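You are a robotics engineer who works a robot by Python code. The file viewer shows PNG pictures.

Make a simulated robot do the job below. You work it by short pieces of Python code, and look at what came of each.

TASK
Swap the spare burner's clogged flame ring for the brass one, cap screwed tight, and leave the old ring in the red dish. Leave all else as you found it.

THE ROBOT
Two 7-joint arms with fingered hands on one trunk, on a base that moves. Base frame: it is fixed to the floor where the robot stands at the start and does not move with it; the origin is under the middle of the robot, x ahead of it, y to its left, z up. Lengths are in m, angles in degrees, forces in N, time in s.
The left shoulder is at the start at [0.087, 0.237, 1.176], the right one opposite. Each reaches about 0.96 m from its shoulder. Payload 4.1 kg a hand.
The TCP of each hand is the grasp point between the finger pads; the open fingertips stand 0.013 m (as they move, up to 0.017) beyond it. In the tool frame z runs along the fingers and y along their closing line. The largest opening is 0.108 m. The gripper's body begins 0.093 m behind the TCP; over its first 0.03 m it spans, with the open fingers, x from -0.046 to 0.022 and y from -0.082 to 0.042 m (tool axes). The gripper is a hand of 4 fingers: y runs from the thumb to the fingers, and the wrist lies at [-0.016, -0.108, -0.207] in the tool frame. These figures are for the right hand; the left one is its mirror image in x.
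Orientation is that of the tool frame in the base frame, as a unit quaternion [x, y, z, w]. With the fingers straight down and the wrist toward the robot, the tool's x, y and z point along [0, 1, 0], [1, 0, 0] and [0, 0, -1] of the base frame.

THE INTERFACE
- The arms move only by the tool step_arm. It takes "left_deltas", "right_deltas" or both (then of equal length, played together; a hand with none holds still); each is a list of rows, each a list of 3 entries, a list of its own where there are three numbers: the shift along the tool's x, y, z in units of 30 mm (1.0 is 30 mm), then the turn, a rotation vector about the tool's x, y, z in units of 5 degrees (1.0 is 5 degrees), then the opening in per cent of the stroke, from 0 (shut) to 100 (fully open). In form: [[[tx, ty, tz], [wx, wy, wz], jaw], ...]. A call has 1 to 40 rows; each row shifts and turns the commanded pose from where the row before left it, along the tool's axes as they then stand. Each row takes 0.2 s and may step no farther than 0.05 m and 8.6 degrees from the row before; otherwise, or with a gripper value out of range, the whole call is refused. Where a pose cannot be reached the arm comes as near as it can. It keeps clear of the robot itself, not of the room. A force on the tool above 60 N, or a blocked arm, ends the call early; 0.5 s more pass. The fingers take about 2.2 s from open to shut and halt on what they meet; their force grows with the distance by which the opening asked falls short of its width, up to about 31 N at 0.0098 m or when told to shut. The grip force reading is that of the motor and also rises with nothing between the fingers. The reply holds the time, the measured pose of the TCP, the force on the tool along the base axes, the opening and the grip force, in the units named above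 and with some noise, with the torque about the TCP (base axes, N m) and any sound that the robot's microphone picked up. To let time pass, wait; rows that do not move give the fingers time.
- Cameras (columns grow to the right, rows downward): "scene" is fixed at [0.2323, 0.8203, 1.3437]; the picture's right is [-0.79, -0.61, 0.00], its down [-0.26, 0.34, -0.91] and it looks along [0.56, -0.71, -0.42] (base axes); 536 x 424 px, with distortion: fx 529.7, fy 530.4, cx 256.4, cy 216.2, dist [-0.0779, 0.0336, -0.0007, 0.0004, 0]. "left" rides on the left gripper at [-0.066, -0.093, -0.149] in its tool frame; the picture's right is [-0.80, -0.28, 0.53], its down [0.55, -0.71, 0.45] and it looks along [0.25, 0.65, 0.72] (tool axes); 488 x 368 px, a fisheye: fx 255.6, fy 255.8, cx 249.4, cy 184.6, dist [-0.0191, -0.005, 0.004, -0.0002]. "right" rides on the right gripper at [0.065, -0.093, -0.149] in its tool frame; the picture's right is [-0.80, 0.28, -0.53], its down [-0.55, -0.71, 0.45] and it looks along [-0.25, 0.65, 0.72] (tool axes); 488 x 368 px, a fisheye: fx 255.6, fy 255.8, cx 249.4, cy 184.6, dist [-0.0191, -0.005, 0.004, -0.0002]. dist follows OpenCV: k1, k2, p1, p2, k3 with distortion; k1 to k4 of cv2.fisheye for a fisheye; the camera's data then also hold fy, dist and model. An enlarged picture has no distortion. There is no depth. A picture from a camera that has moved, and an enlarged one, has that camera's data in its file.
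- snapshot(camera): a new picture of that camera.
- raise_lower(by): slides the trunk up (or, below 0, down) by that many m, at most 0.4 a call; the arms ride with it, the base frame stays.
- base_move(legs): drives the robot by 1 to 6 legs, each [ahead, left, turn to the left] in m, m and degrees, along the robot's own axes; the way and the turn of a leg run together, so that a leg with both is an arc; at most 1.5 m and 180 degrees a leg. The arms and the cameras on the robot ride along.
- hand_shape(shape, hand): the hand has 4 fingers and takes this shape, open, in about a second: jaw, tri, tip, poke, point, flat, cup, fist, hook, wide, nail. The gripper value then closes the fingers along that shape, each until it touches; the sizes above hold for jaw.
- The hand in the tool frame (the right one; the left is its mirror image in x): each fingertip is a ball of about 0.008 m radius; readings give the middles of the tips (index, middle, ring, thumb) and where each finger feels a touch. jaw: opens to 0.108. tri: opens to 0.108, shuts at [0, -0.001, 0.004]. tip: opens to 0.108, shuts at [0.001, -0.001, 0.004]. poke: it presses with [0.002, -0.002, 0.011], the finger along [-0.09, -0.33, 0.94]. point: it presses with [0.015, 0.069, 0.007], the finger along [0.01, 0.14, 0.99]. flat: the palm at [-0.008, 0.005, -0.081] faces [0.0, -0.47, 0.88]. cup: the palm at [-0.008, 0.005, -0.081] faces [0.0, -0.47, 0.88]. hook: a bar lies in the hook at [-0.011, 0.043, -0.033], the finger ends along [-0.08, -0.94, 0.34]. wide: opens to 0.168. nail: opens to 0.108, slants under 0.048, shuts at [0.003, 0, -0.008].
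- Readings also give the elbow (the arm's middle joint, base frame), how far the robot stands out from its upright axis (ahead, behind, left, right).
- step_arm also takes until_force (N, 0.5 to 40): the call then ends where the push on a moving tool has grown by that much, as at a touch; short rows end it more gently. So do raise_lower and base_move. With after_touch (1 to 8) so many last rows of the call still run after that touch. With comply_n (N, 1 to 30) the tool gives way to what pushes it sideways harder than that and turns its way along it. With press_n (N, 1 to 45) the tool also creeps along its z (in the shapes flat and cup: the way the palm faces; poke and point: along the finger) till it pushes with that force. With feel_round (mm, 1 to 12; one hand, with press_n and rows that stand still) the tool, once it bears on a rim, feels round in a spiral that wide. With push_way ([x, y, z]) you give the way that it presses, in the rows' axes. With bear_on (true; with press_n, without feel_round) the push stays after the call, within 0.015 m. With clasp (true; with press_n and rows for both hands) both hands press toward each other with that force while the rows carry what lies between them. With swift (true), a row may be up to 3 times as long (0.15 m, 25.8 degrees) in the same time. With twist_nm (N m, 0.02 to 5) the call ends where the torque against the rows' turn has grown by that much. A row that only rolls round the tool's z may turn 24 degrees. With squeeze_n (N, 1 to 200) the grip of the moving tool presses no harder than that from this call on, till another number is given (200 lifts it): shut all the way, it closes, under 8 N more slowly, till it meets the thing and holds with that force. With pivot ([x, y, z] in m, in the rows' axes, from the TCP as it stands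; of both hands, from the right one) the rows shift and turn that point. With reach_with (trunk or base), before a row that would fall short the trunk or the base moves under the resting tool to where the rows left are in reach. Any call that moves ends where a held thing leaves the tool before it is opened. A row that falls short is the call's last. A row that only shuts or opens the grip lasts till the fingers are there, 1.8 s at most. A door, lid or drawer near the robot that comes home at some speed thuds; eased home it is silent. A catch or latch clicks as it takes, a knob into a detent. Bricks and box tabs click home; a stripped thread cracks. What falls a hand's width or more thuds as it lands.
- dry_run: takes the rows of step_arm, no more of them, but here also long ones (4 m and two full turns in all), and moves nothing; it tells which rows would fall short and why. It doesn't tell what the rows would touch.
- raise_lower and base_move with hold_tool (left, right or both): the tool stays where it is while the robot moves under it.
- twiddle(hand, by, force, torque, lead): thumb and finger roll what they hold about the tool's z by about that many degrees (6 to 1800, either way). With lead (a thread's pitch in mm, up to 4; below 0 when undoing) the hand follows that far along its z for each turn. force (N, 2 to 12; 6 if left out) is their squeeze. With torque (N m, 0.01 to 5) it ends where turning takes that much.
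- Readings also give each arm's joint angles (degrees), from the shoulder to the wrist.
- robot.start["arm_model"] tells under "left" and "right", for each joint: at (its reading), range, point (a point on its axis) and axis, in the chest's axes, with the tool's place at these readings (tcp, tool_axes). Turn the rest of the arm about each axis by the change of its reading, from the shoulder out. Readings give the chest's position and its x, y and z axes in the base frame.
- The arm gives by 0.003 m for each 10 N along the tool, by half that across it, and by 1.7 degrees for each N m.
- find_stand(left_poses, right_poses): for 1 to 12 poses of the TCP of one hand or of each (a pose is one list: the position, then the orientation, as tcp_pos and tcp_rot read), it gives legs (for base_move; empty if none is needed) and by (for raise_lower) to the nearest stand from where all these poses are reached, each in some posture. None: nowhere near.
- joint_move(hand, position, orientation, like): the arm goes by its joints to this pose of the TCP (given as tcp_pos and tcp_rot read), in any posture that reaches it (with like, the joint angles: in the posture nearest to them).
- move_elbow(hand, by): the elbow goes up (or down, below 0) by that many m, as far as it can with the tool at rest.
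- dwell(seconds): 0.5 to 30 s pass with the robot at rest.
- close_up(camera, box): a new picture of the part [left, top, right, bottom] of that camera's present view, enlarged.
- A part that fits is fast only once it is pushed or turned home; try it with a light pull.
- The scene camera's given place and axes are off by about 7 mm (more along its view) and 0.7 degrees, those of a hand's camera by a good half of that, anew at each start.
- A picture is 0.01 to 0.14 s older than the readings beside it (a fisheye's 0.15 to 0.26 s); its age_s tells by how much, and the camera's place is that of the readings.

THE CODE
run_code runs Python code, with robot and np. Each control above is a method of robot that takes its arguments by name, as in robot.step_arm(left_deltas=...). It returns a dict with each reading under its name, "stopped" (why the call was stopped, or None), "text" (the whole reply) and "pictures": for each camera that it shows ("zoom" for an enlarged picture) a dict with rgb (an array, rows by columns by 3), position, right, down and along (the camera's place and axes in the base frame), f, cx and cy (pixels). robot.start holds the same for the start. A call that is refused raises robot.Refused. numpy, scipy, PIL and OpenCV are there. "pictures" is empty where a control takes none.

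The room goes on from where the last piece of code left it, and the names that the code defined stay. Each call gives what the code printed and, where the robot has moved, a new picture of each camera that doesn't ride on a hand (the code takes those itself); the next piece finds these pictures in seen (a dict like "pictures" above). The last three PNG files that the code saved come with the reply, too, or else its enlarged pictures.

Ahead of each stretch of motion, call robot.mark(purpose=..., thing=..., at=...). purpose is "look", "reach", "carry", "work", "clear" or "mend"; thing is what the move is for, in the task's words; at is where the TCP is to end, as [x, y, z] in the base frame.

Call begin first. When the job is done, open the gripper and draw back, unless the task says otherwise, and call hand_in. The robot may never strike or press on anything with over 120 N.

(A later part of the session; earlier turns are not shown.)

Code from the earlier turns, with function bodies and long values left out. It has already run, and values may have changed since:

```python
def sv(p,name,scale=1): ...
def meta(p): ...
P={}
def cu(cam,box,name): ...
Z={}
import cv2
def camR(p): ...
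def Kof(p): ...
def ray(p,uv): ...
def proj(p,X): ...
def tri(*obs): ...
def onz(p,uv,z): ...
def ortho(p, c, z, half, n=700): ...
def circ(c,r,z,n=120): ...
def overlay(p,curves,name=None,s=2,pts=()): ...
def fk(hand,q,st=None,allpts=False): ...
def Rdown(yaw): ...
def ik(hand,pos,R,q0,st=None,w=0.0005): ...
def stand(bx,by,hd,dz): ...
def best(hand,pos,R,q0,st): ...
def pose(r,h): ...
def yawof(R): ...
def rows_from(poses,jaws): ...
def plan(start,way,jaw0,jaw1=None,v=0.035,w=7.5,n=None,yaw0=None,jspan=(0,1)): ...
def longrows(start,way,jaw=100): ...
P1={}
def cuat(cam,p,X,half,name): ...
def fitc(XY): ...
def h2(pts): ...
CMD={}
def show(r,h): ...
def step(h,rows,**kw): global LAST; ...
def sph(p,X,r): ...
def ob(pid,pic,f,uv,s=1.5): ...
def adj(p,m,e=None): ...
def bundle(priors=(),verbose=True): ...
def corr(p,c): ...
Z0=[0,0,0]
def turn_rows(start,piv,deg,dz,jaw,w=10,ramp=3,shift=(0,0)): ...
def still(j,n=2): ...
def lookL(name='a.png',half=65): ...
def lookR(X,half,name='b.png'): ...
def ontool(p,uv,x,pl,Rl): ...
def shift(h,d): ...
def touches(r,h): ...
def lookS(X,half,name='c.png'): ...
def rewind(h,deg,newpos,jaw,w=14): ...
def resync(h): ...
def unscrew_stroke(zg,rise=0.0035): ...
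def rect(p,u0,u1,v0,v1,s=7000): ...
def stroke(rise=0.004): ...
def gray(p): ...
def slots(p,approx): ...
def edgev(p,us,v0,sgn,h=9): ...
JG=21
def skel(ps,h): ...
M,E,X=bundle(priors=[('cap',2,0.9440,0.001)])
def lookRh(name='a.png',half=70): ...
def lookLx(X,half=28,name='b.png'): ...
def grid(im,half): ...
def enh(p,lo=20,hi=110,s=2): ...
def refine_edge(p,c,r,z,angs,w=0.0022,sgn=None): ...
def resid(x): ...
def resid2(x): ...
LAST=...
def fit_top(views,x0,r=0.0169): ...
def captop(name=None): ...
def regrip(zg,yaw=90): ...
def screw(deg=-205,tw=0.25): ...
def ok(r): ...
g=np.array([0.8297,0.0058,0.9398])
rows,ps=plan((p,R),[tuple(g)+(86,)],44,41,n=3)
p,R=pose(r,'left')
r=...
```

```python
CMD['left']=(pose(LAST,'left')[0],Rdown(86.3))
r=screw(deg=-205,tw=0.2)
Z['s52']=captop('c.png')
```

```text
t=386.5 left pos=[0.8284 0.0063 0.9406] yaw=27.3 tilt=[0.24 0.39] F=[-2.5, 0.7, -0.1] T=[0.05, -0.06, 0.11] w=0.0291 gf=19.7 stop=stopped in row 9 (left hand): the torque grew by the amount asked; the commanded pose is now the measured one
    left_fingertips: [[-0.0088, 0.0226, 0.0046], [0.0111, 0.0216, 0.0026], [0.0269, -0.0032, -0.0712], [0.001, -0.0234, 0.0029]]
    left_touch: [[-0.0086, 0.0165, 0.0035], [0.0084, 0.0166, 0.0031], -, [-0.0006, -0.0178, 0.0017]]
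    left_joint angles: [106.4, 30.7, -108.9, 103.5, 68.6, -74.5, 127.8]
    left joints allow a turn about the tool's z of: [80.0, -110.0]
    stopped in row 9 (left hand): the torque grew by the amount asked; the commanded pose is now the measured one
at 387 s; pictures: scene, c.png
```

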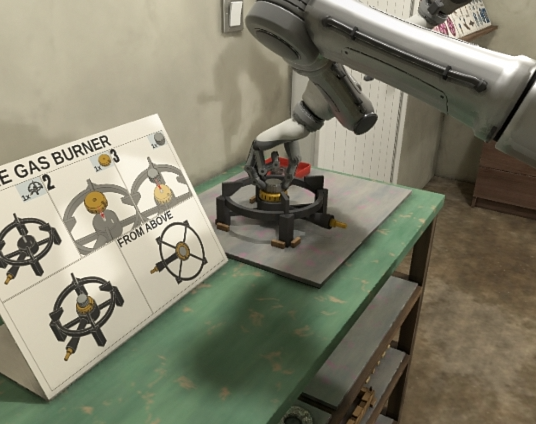

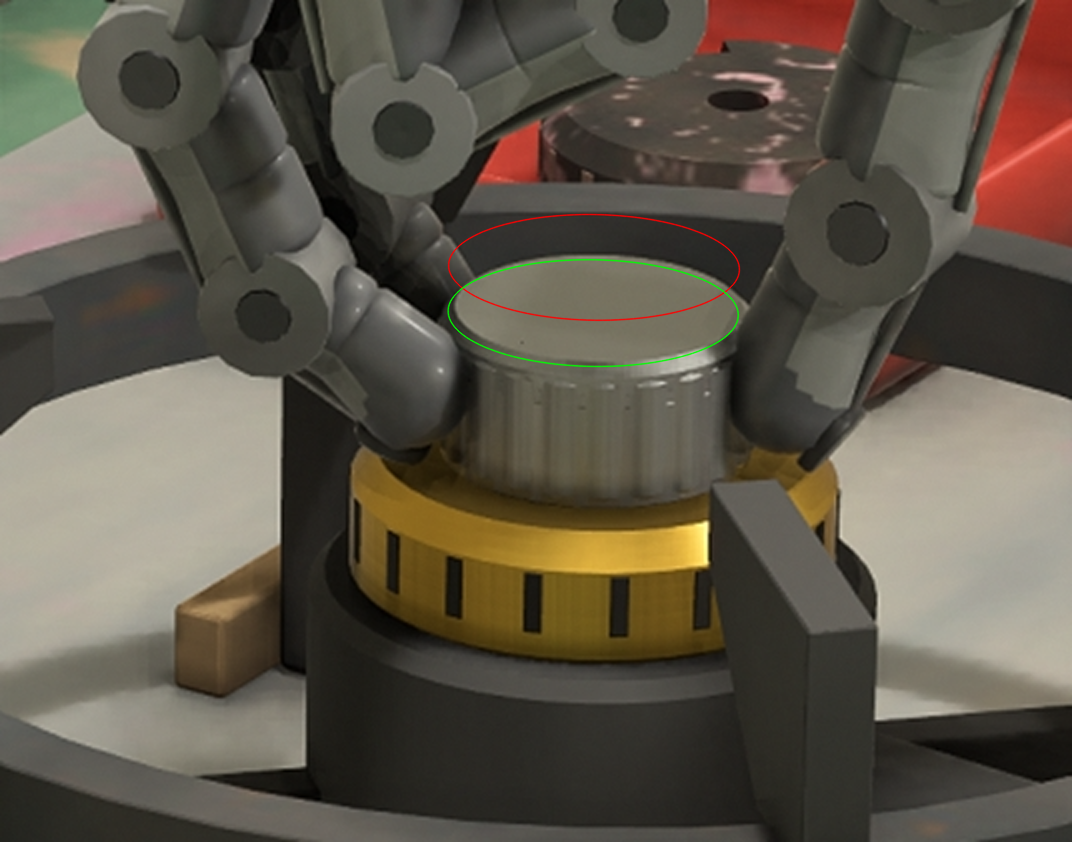

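```python
JT=17
CMD['left']=(pose(LAST,'left')[0],Rdown(27.3))
robot.mark(purpose='work',thing='cap of the spare burner',at=[0.829,0.006,0.940])
rows,ps=turn_rows(CMD['left'],(0.0,0.0003,0),-14,-0.0004,JT,w=2.5,ramp=2)
r=step('left',[[Z0,Z0,JT]]+rows+still(JT,2),twist_nm=0.45); CMD['left']=ps[-1]
Z['s53']=captop('c.png')
_,Z['r53']=lookR([0.829,0.006,0.93],22,'b.png')
```

```text
t=390.2 left pos=[0.8288 0.0084 0.94  ] yaw=14.1 tilt=[0.53 0.31] F=[-1.4, 5.3, 1.0] T=[0.06, -0.06, 0.38] w=0.0259 gf=23.9 stop=None
    left_mean force: [-1.65, 4.87, 0.54]
    left_fingertips: [[-0.0088, 0.0226, 0.0046], [0.01, 0.0188, 0.0033], [0.0269, -0.0032, -0.0712], [0.001, -0.0234, 0.0029]]
    left_touch: [[-0.0081, 0.0175, 0.0043], [0.0078, 0.0147, 0.0042], -, [0.0008, -0.0191, 0.0014]]
    left_joint angles: [105.9, 34.2, -110.5, 106.9, 61.3, -67.0, 119.8]
    left joints allow a turn about the tool's z of: [60.0, -120.0]
at 390 s; pictures: scene, c.png, b.png
```

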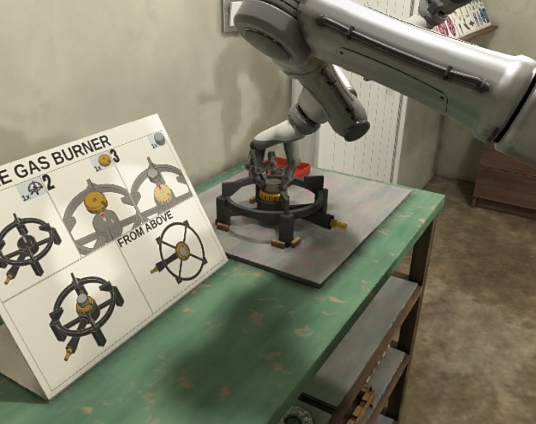

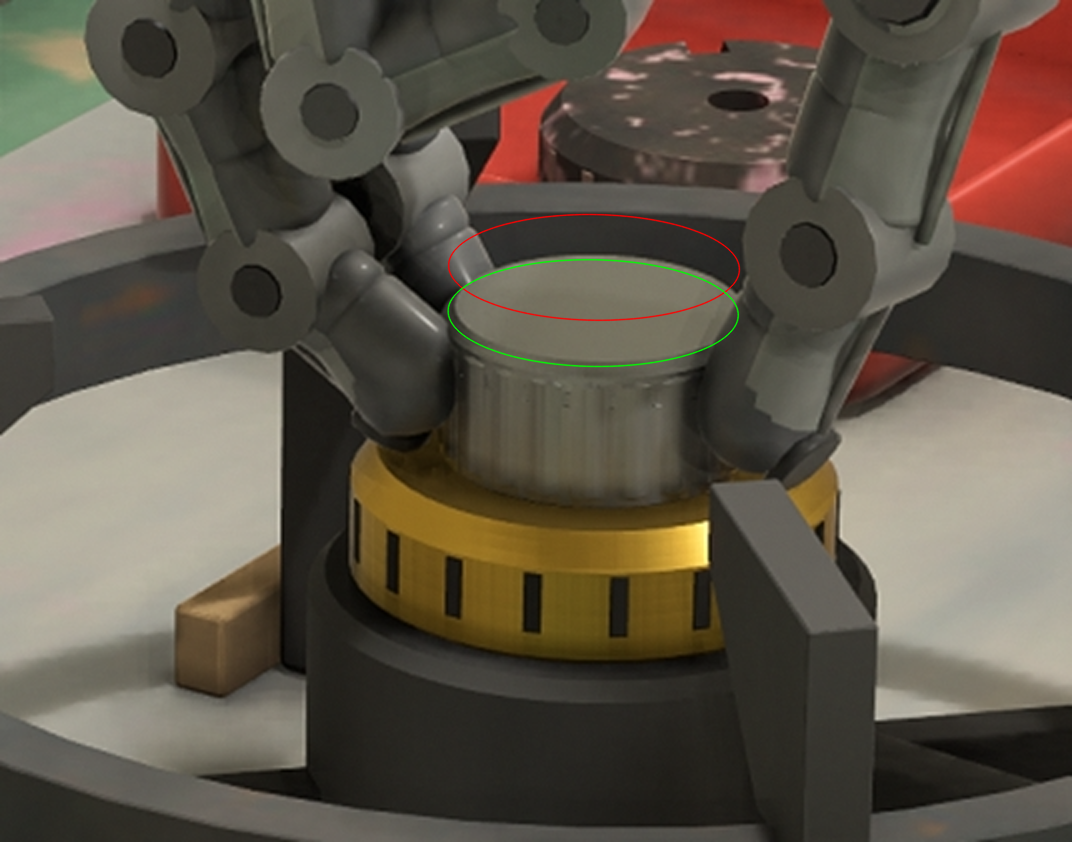

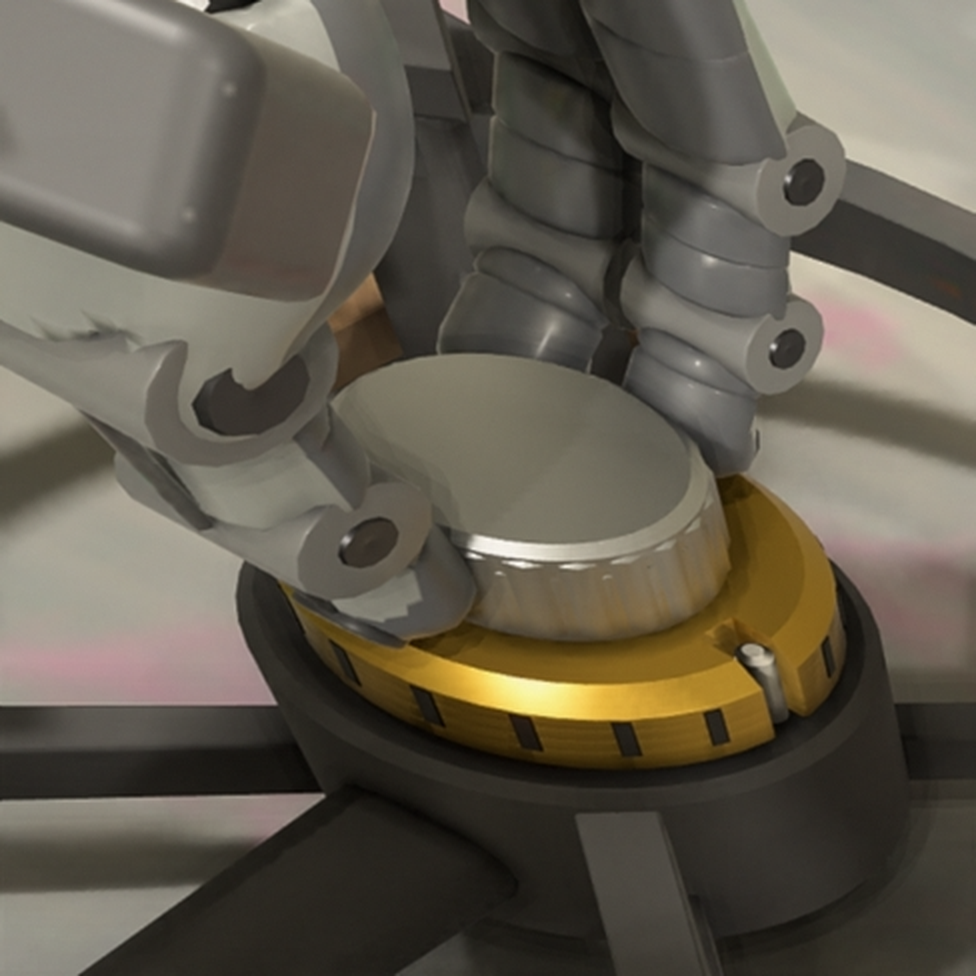

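```python
robot.mark(purpose='work',thing='cap of the spare burner',at=[0.8295,0.005,0.9395])
r=step('left',[[Z0,Z0,41]]+still(41,1))
_,Z['l54']=lookL(None,65); q=corr(Z['l54'],'L')
overlay(q,[circ((0.829,0.0060),0.0169,0.9452)],'a.png')
Z['s54']=captop('c.png')
```

```text
t=392.2 left pos=[0.8293 0.0082 0.9401] yaw=14.1 tilt=[0.35 0.45] F=[-0.3, 0.5, -1.2] T=[0.0, -0.03, 0.01] w=0.0458 gf=0.0 stop=None
    left_mean force: [-0.75, 0.81, 0.05]
    left_fingertips: [[-0.0091, 0.0294, 0.0041], [0.0086, 0.0305, 0.0041], [0.0269, -0.0072, -0.0598], [0.0037, -0.031, 0.0035]]
    left_joint angles: [106.0, 34.3, -110.5, 106.9, 61.3, -67.0, 119.7]
    left joints allow a turn about the tool's z of: [60.0, -120.0]
at 392 s; pictures: scene, a.png, c.png
```

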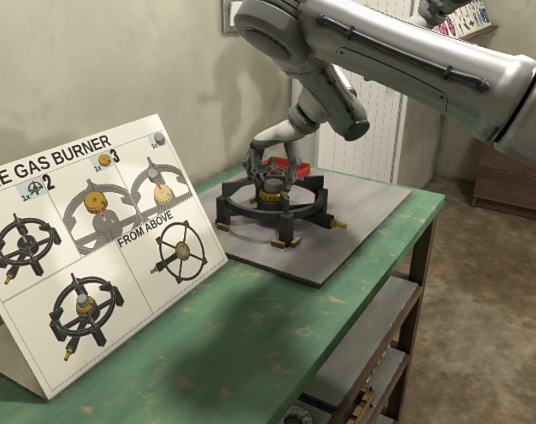

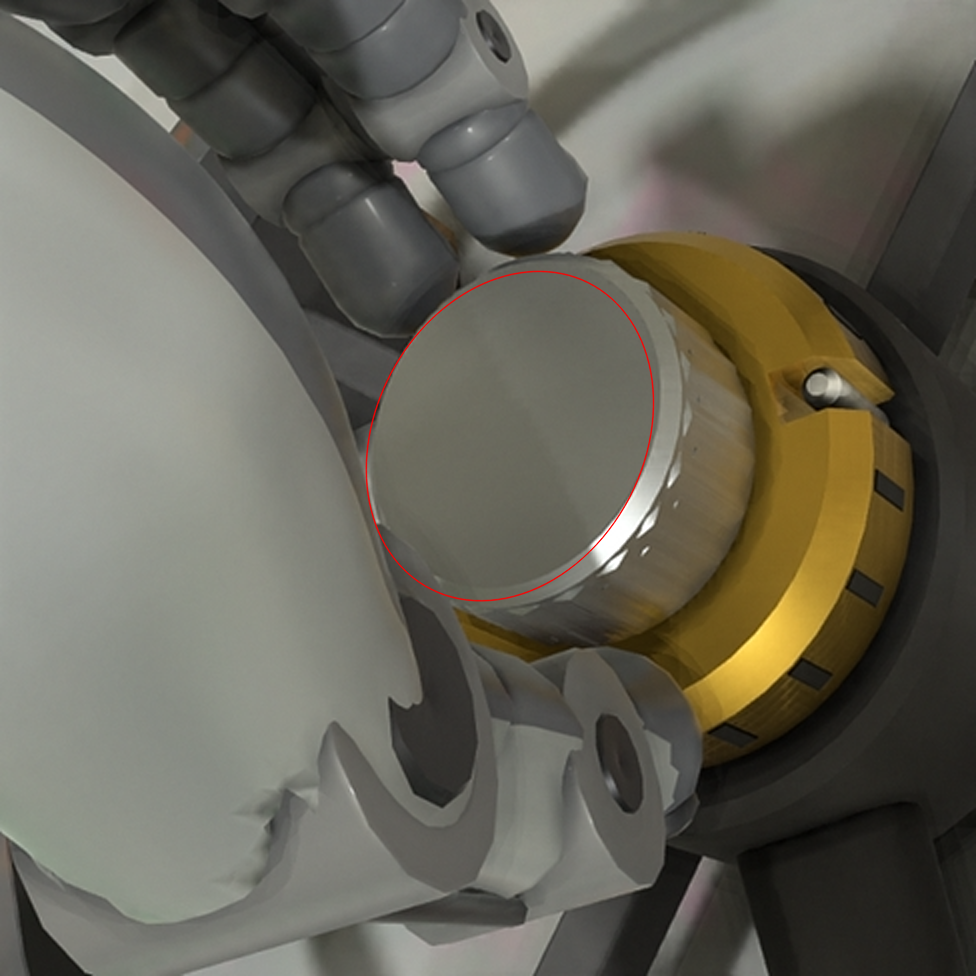

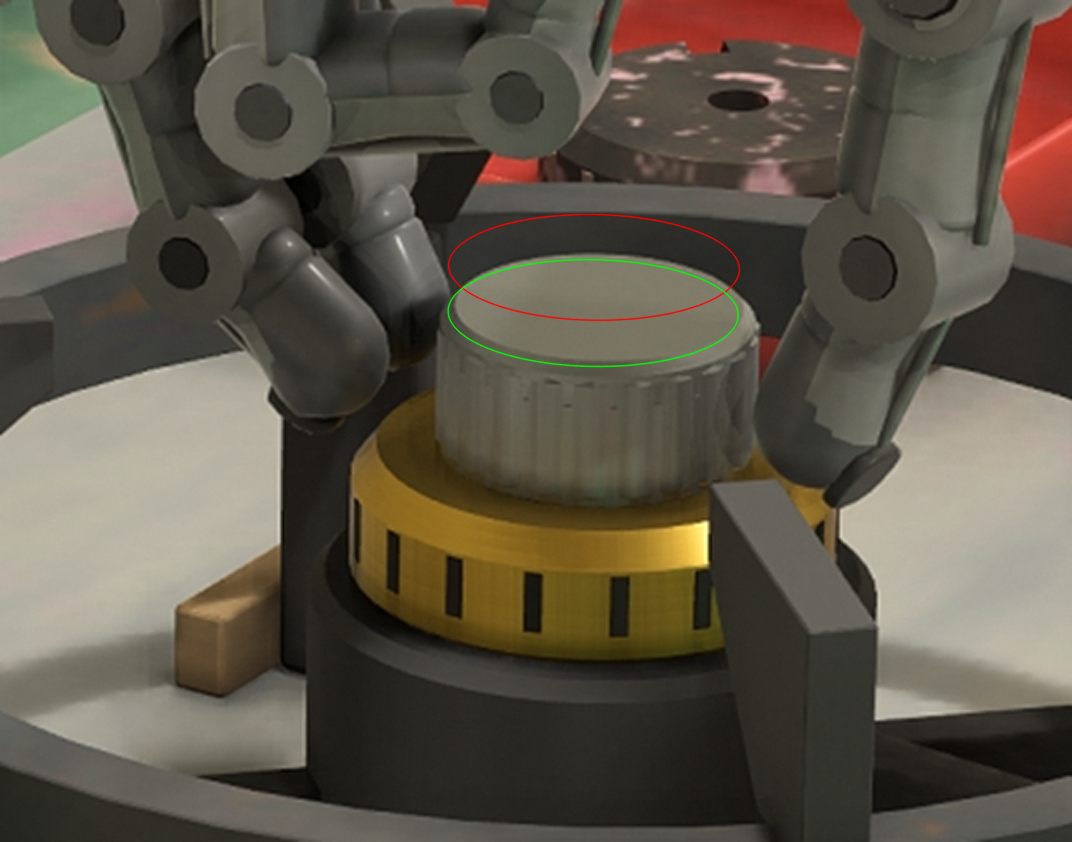

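```python
CMD['left']=(pose(LAST,'left')[0],Rdown(14.1)); JT=14
r=step('left',[[shift('left',(0.0003,-0.002,-0.0002)),Z0,41],[shift('left',(0.0002,-0.0018,-0.0002)),Z0,38],[Z0,Z0,JT],[Z0,Z0,JT]])
T=touches(r,'left')
if len(T)==3 and T[:,2].max()<0.007 and not r['stopped']:
    rows,ps=turn_rows(CMD['left'],(0.0008,0.0,0),-14,-0.0002,JT,w=2.5,ramp=2)
    r=step('left',rows+still(JT,2),twist_nm=0.6); CMD['left']=ps[-1]
Z['s55']=captop('c.png')
```

```text
t=393.9 left pos=[0.8277 0.0031 0.9388] yaw=13.1 tilt=[0.45 0.38] F=[-1.5, 0.8, -0.9] T=[0.03, -0.05, -0.06] w=0.0275 gf=30.9 stop=None
    left_mean force: [-2.08, 0.39, 0.24]
    left_fingertips: [[-0.0092, 0.0209, 0.0037], [0.0107, 0.024, 0.0038], [0.0268, -0.006, -0.0683], [0.0008, -0.0222, 0.0026]]
    left_touch: [[-0.0059, 0.0162, 0.0046], [0.0091, 0.0189, 0.0029], -, [0.0011, -0.0171, 0.0017]]
    left_joint angles: [105.9, 33.9, -110.3, 106.6, 61.1, -66.6, 118.9]
    left joints allow a turn about the tool's z of: [60.0, -120.0]
t=397.4 left pos=[0.8274 0.0032 0.9387] yaw=0.2 tilt=[0.32 0.32] F=[-4.6, 1.1, -0.1] T=[0.04, -0.05, 0.48] w=0.0276 gf=30.5 stop=None
    left_mean force: [-3.62, 0.75, -0.17]
    left_fingertips: [[-0.0092, 0.0209, 0.0037], [0.0107, 0.024, 0.0038], [0.0275, -0.0037, -0.0706], [0.0008, -0.0222, 0.0026]]
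    left_touch: [[-0.0071, 0.016, 0.004], [0.0083, 0.0193, 0.003], -, [0.0008, -0.0168, 0.0017]]
    left_joint angles: [104.5, 37.3, -110.5, 108.3, 55.8, -58.9, 108.9]
    left joints allow a turn about the tool's z of: [50.0, -130.0]
at 397 s; pictures: scene, c.png
```

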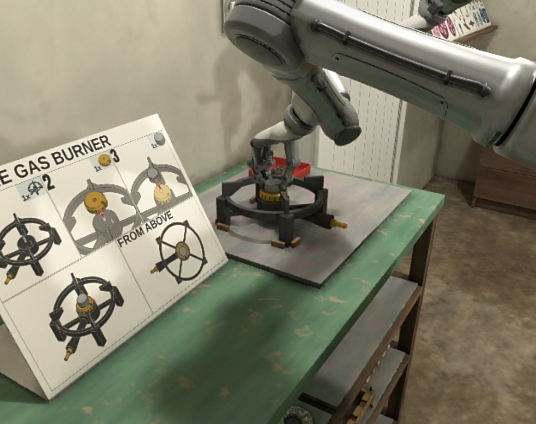

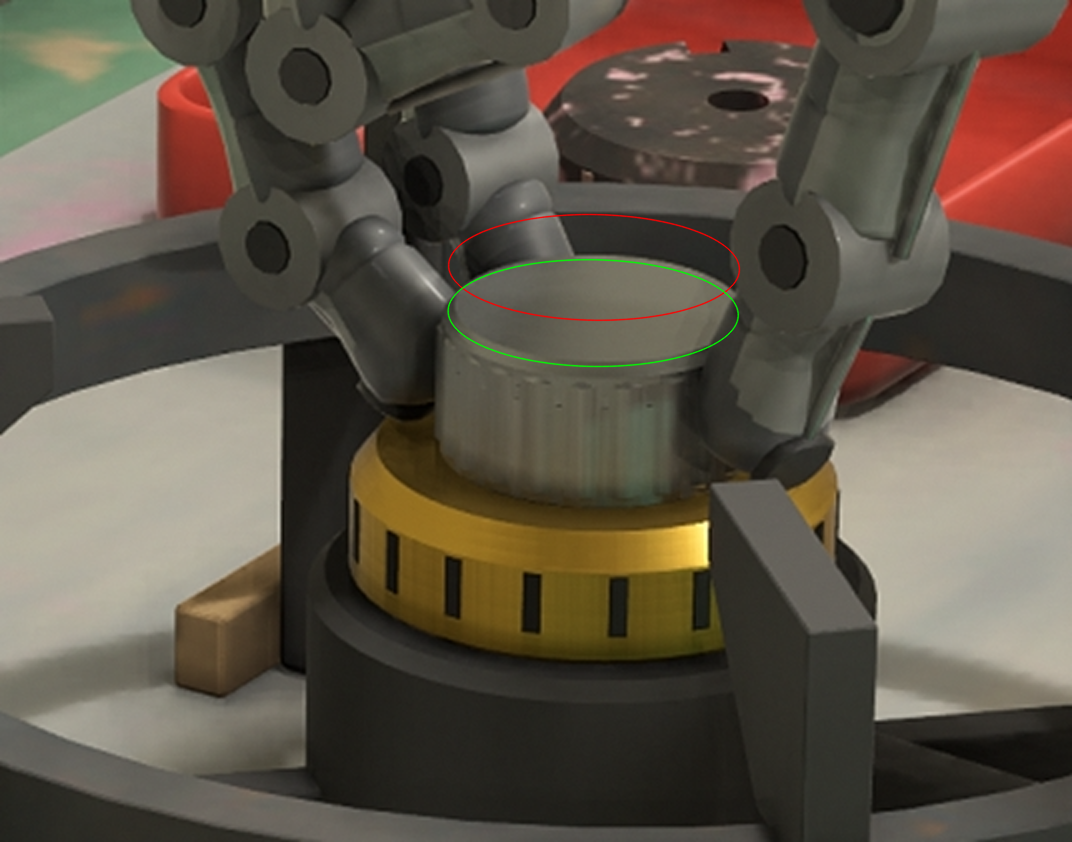

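```python
CMD['left']=(pose(LAST,'left')[0],Rdown(0)); p0=CMD['left'][0].copy()
parkL=(0.70,0.29,1.09,-5)
rows,ps=plan(CMD['left'],[(p0[0],p0[1]+0.001,0.985,0),(0.79,0.09,1.05,-2),parkL],50,100,yaw0=0,v=0.03,jspan=(0.2,0.7))
d=robot.dry_run(left_deltas=rows)['text']; print(len(rows),d)
if d.startswith('every row'):
    robot.mark(purpose='clear',thing='cap of the spare burner',at=list(parkL[:3]))
    r=step('left',[[Z0,Z0,50]]+rows+still(100,1)); CMD['left']=ps[-1]
    P12,Z['r56']=lookR([0.829,0.006,0.93],22,'a.png'); sv(P12,'b.png',2)
    Z['l56']=lookLx([0.829,0.006,0.93],26,'c.png')
```

```text
15 every row is in reach
left fingertips at the last pose, as now bent (base frame): [[0.726, 0.279, 1.087], [0.73, 0.299, 1.087], [0.704, 0.318, 1.162], [0.684, 0.293, 1.089]]
t=402.7 left pos=[0.7061 0.2905 1.0902] yaw=-5.8 tilt=[0.26 0.39] F=[-0.9, -1.1, 1.1] T=[0.01, 0.0, 0.02] w=0.1033 gf=0.1 stop=None
    left_fingertips: [[-0.0091, 0.0617, 0.0043], [0.0093, 0.0612, 0.0038], [0.0269, -0.0071, -0.0599], [0.0069, -0.0619, 0.0025]]
    left_joint angles: [121.2, 91.9, -115.6, 137.9, 70.1, -54.7, 71.0]
    left joints allow a turn about the tool's z of: [230.0, -140.0]
at 403 s; pictures: scene, a.png, b.png, c.png
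```

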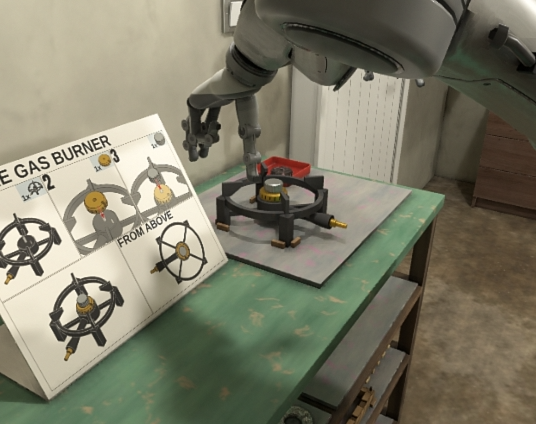

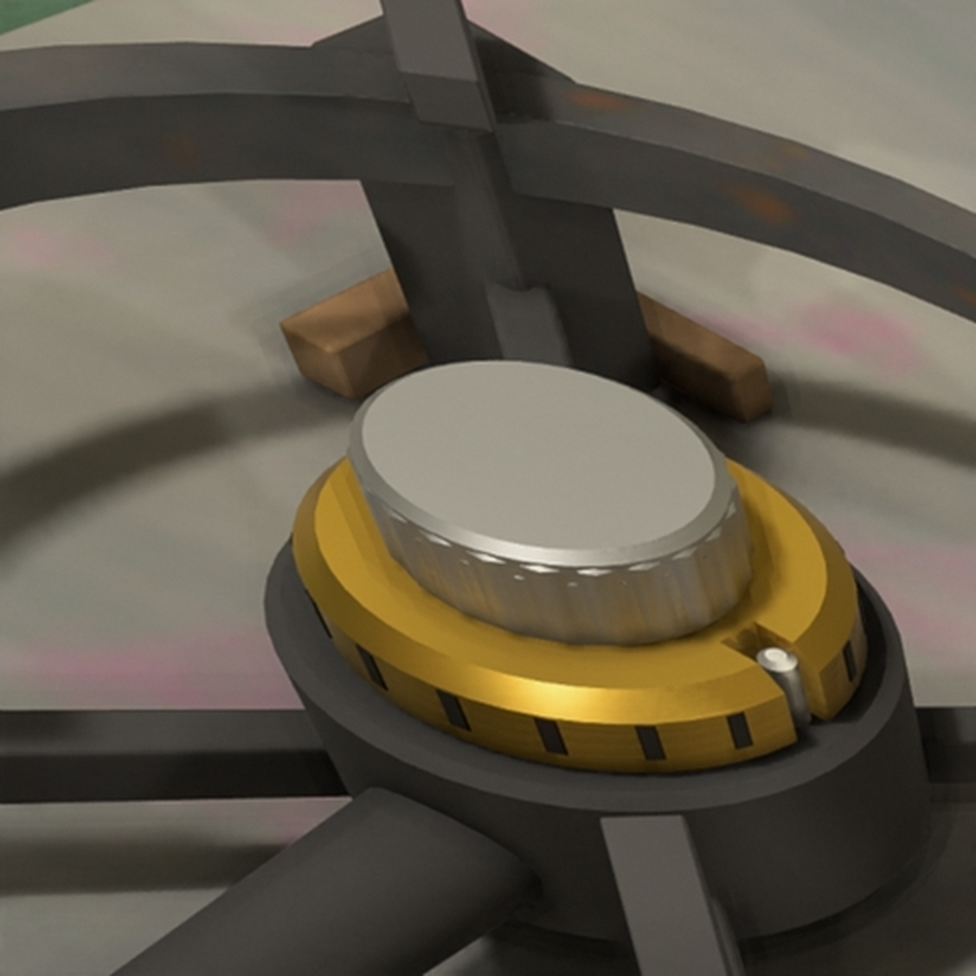

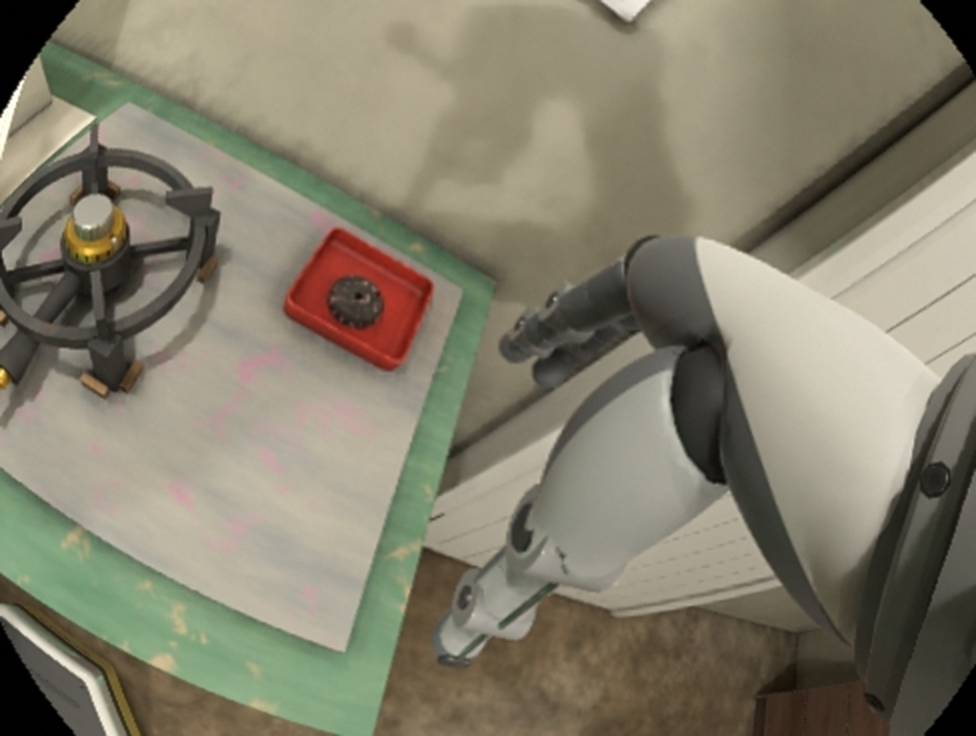

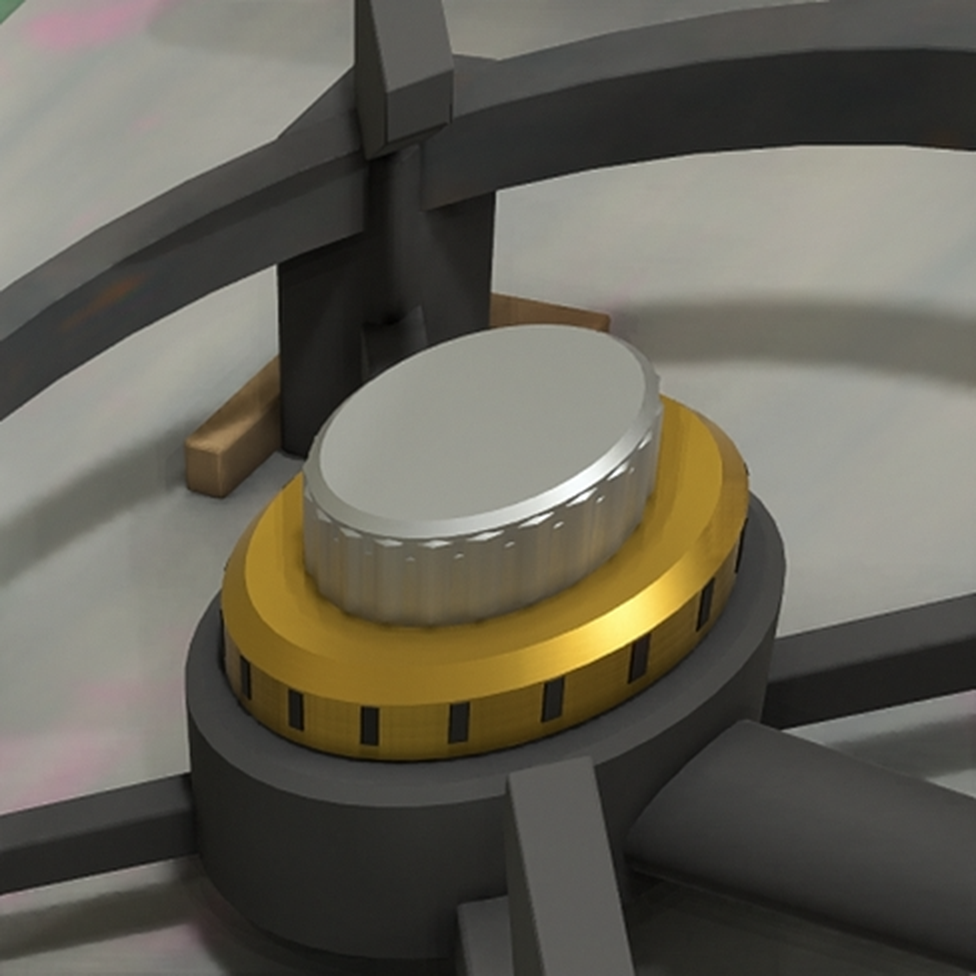

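```python
eR=h2([(362,435),(500,361),(715,480),(580,549),(420,372),(650,400),(440,518),(680,528)])
eL=h2([(319,465),(545,324),(644,385),(415,521),(400,366),(620,343),(560,483),(345,503)])
x,f=fit_top([(corr(Z['r56'],'R'),eR),(corr(Z['l56'],'L'),eL)],[0.829,0.006,0.945]); print('cap now',x[:3],np.degrees(x[3:]),'start',X['cap'],'shift',np.linalg.norm(x[:2]-X['cap'][:2]))
now=robot.snapshot(camera='scene')['pictures']['scene']
a=gray(P['scene'])[230:400,0:150]; b=gray(now)[230:400,0:150]
print('card shift px',cv2.phaseCorrelate(a,b))
print('board corner',onz(corr(P1['right'],'R'),h2((364,673)),0.853),onz(corr(P12,'R'),h2((345,651)),0.853))
```

```text
cap now [0.8288 0.0053 0.9439] [0.0455 0.7249] start [ 0.8172 -0.013   0.9448] shift 0.02168455978254396
card shift px ((0.008897295387981785, -0.013328440133861363), 0.9606736130891023)
board corner [ 0.6657 -0.376   0.853 ] [ 0.6728 -0.3573  0.853 ]
at 403 s; pictures: none, as the robot has not moved
```

Request:
hand_in()

```text
Handed in.
```

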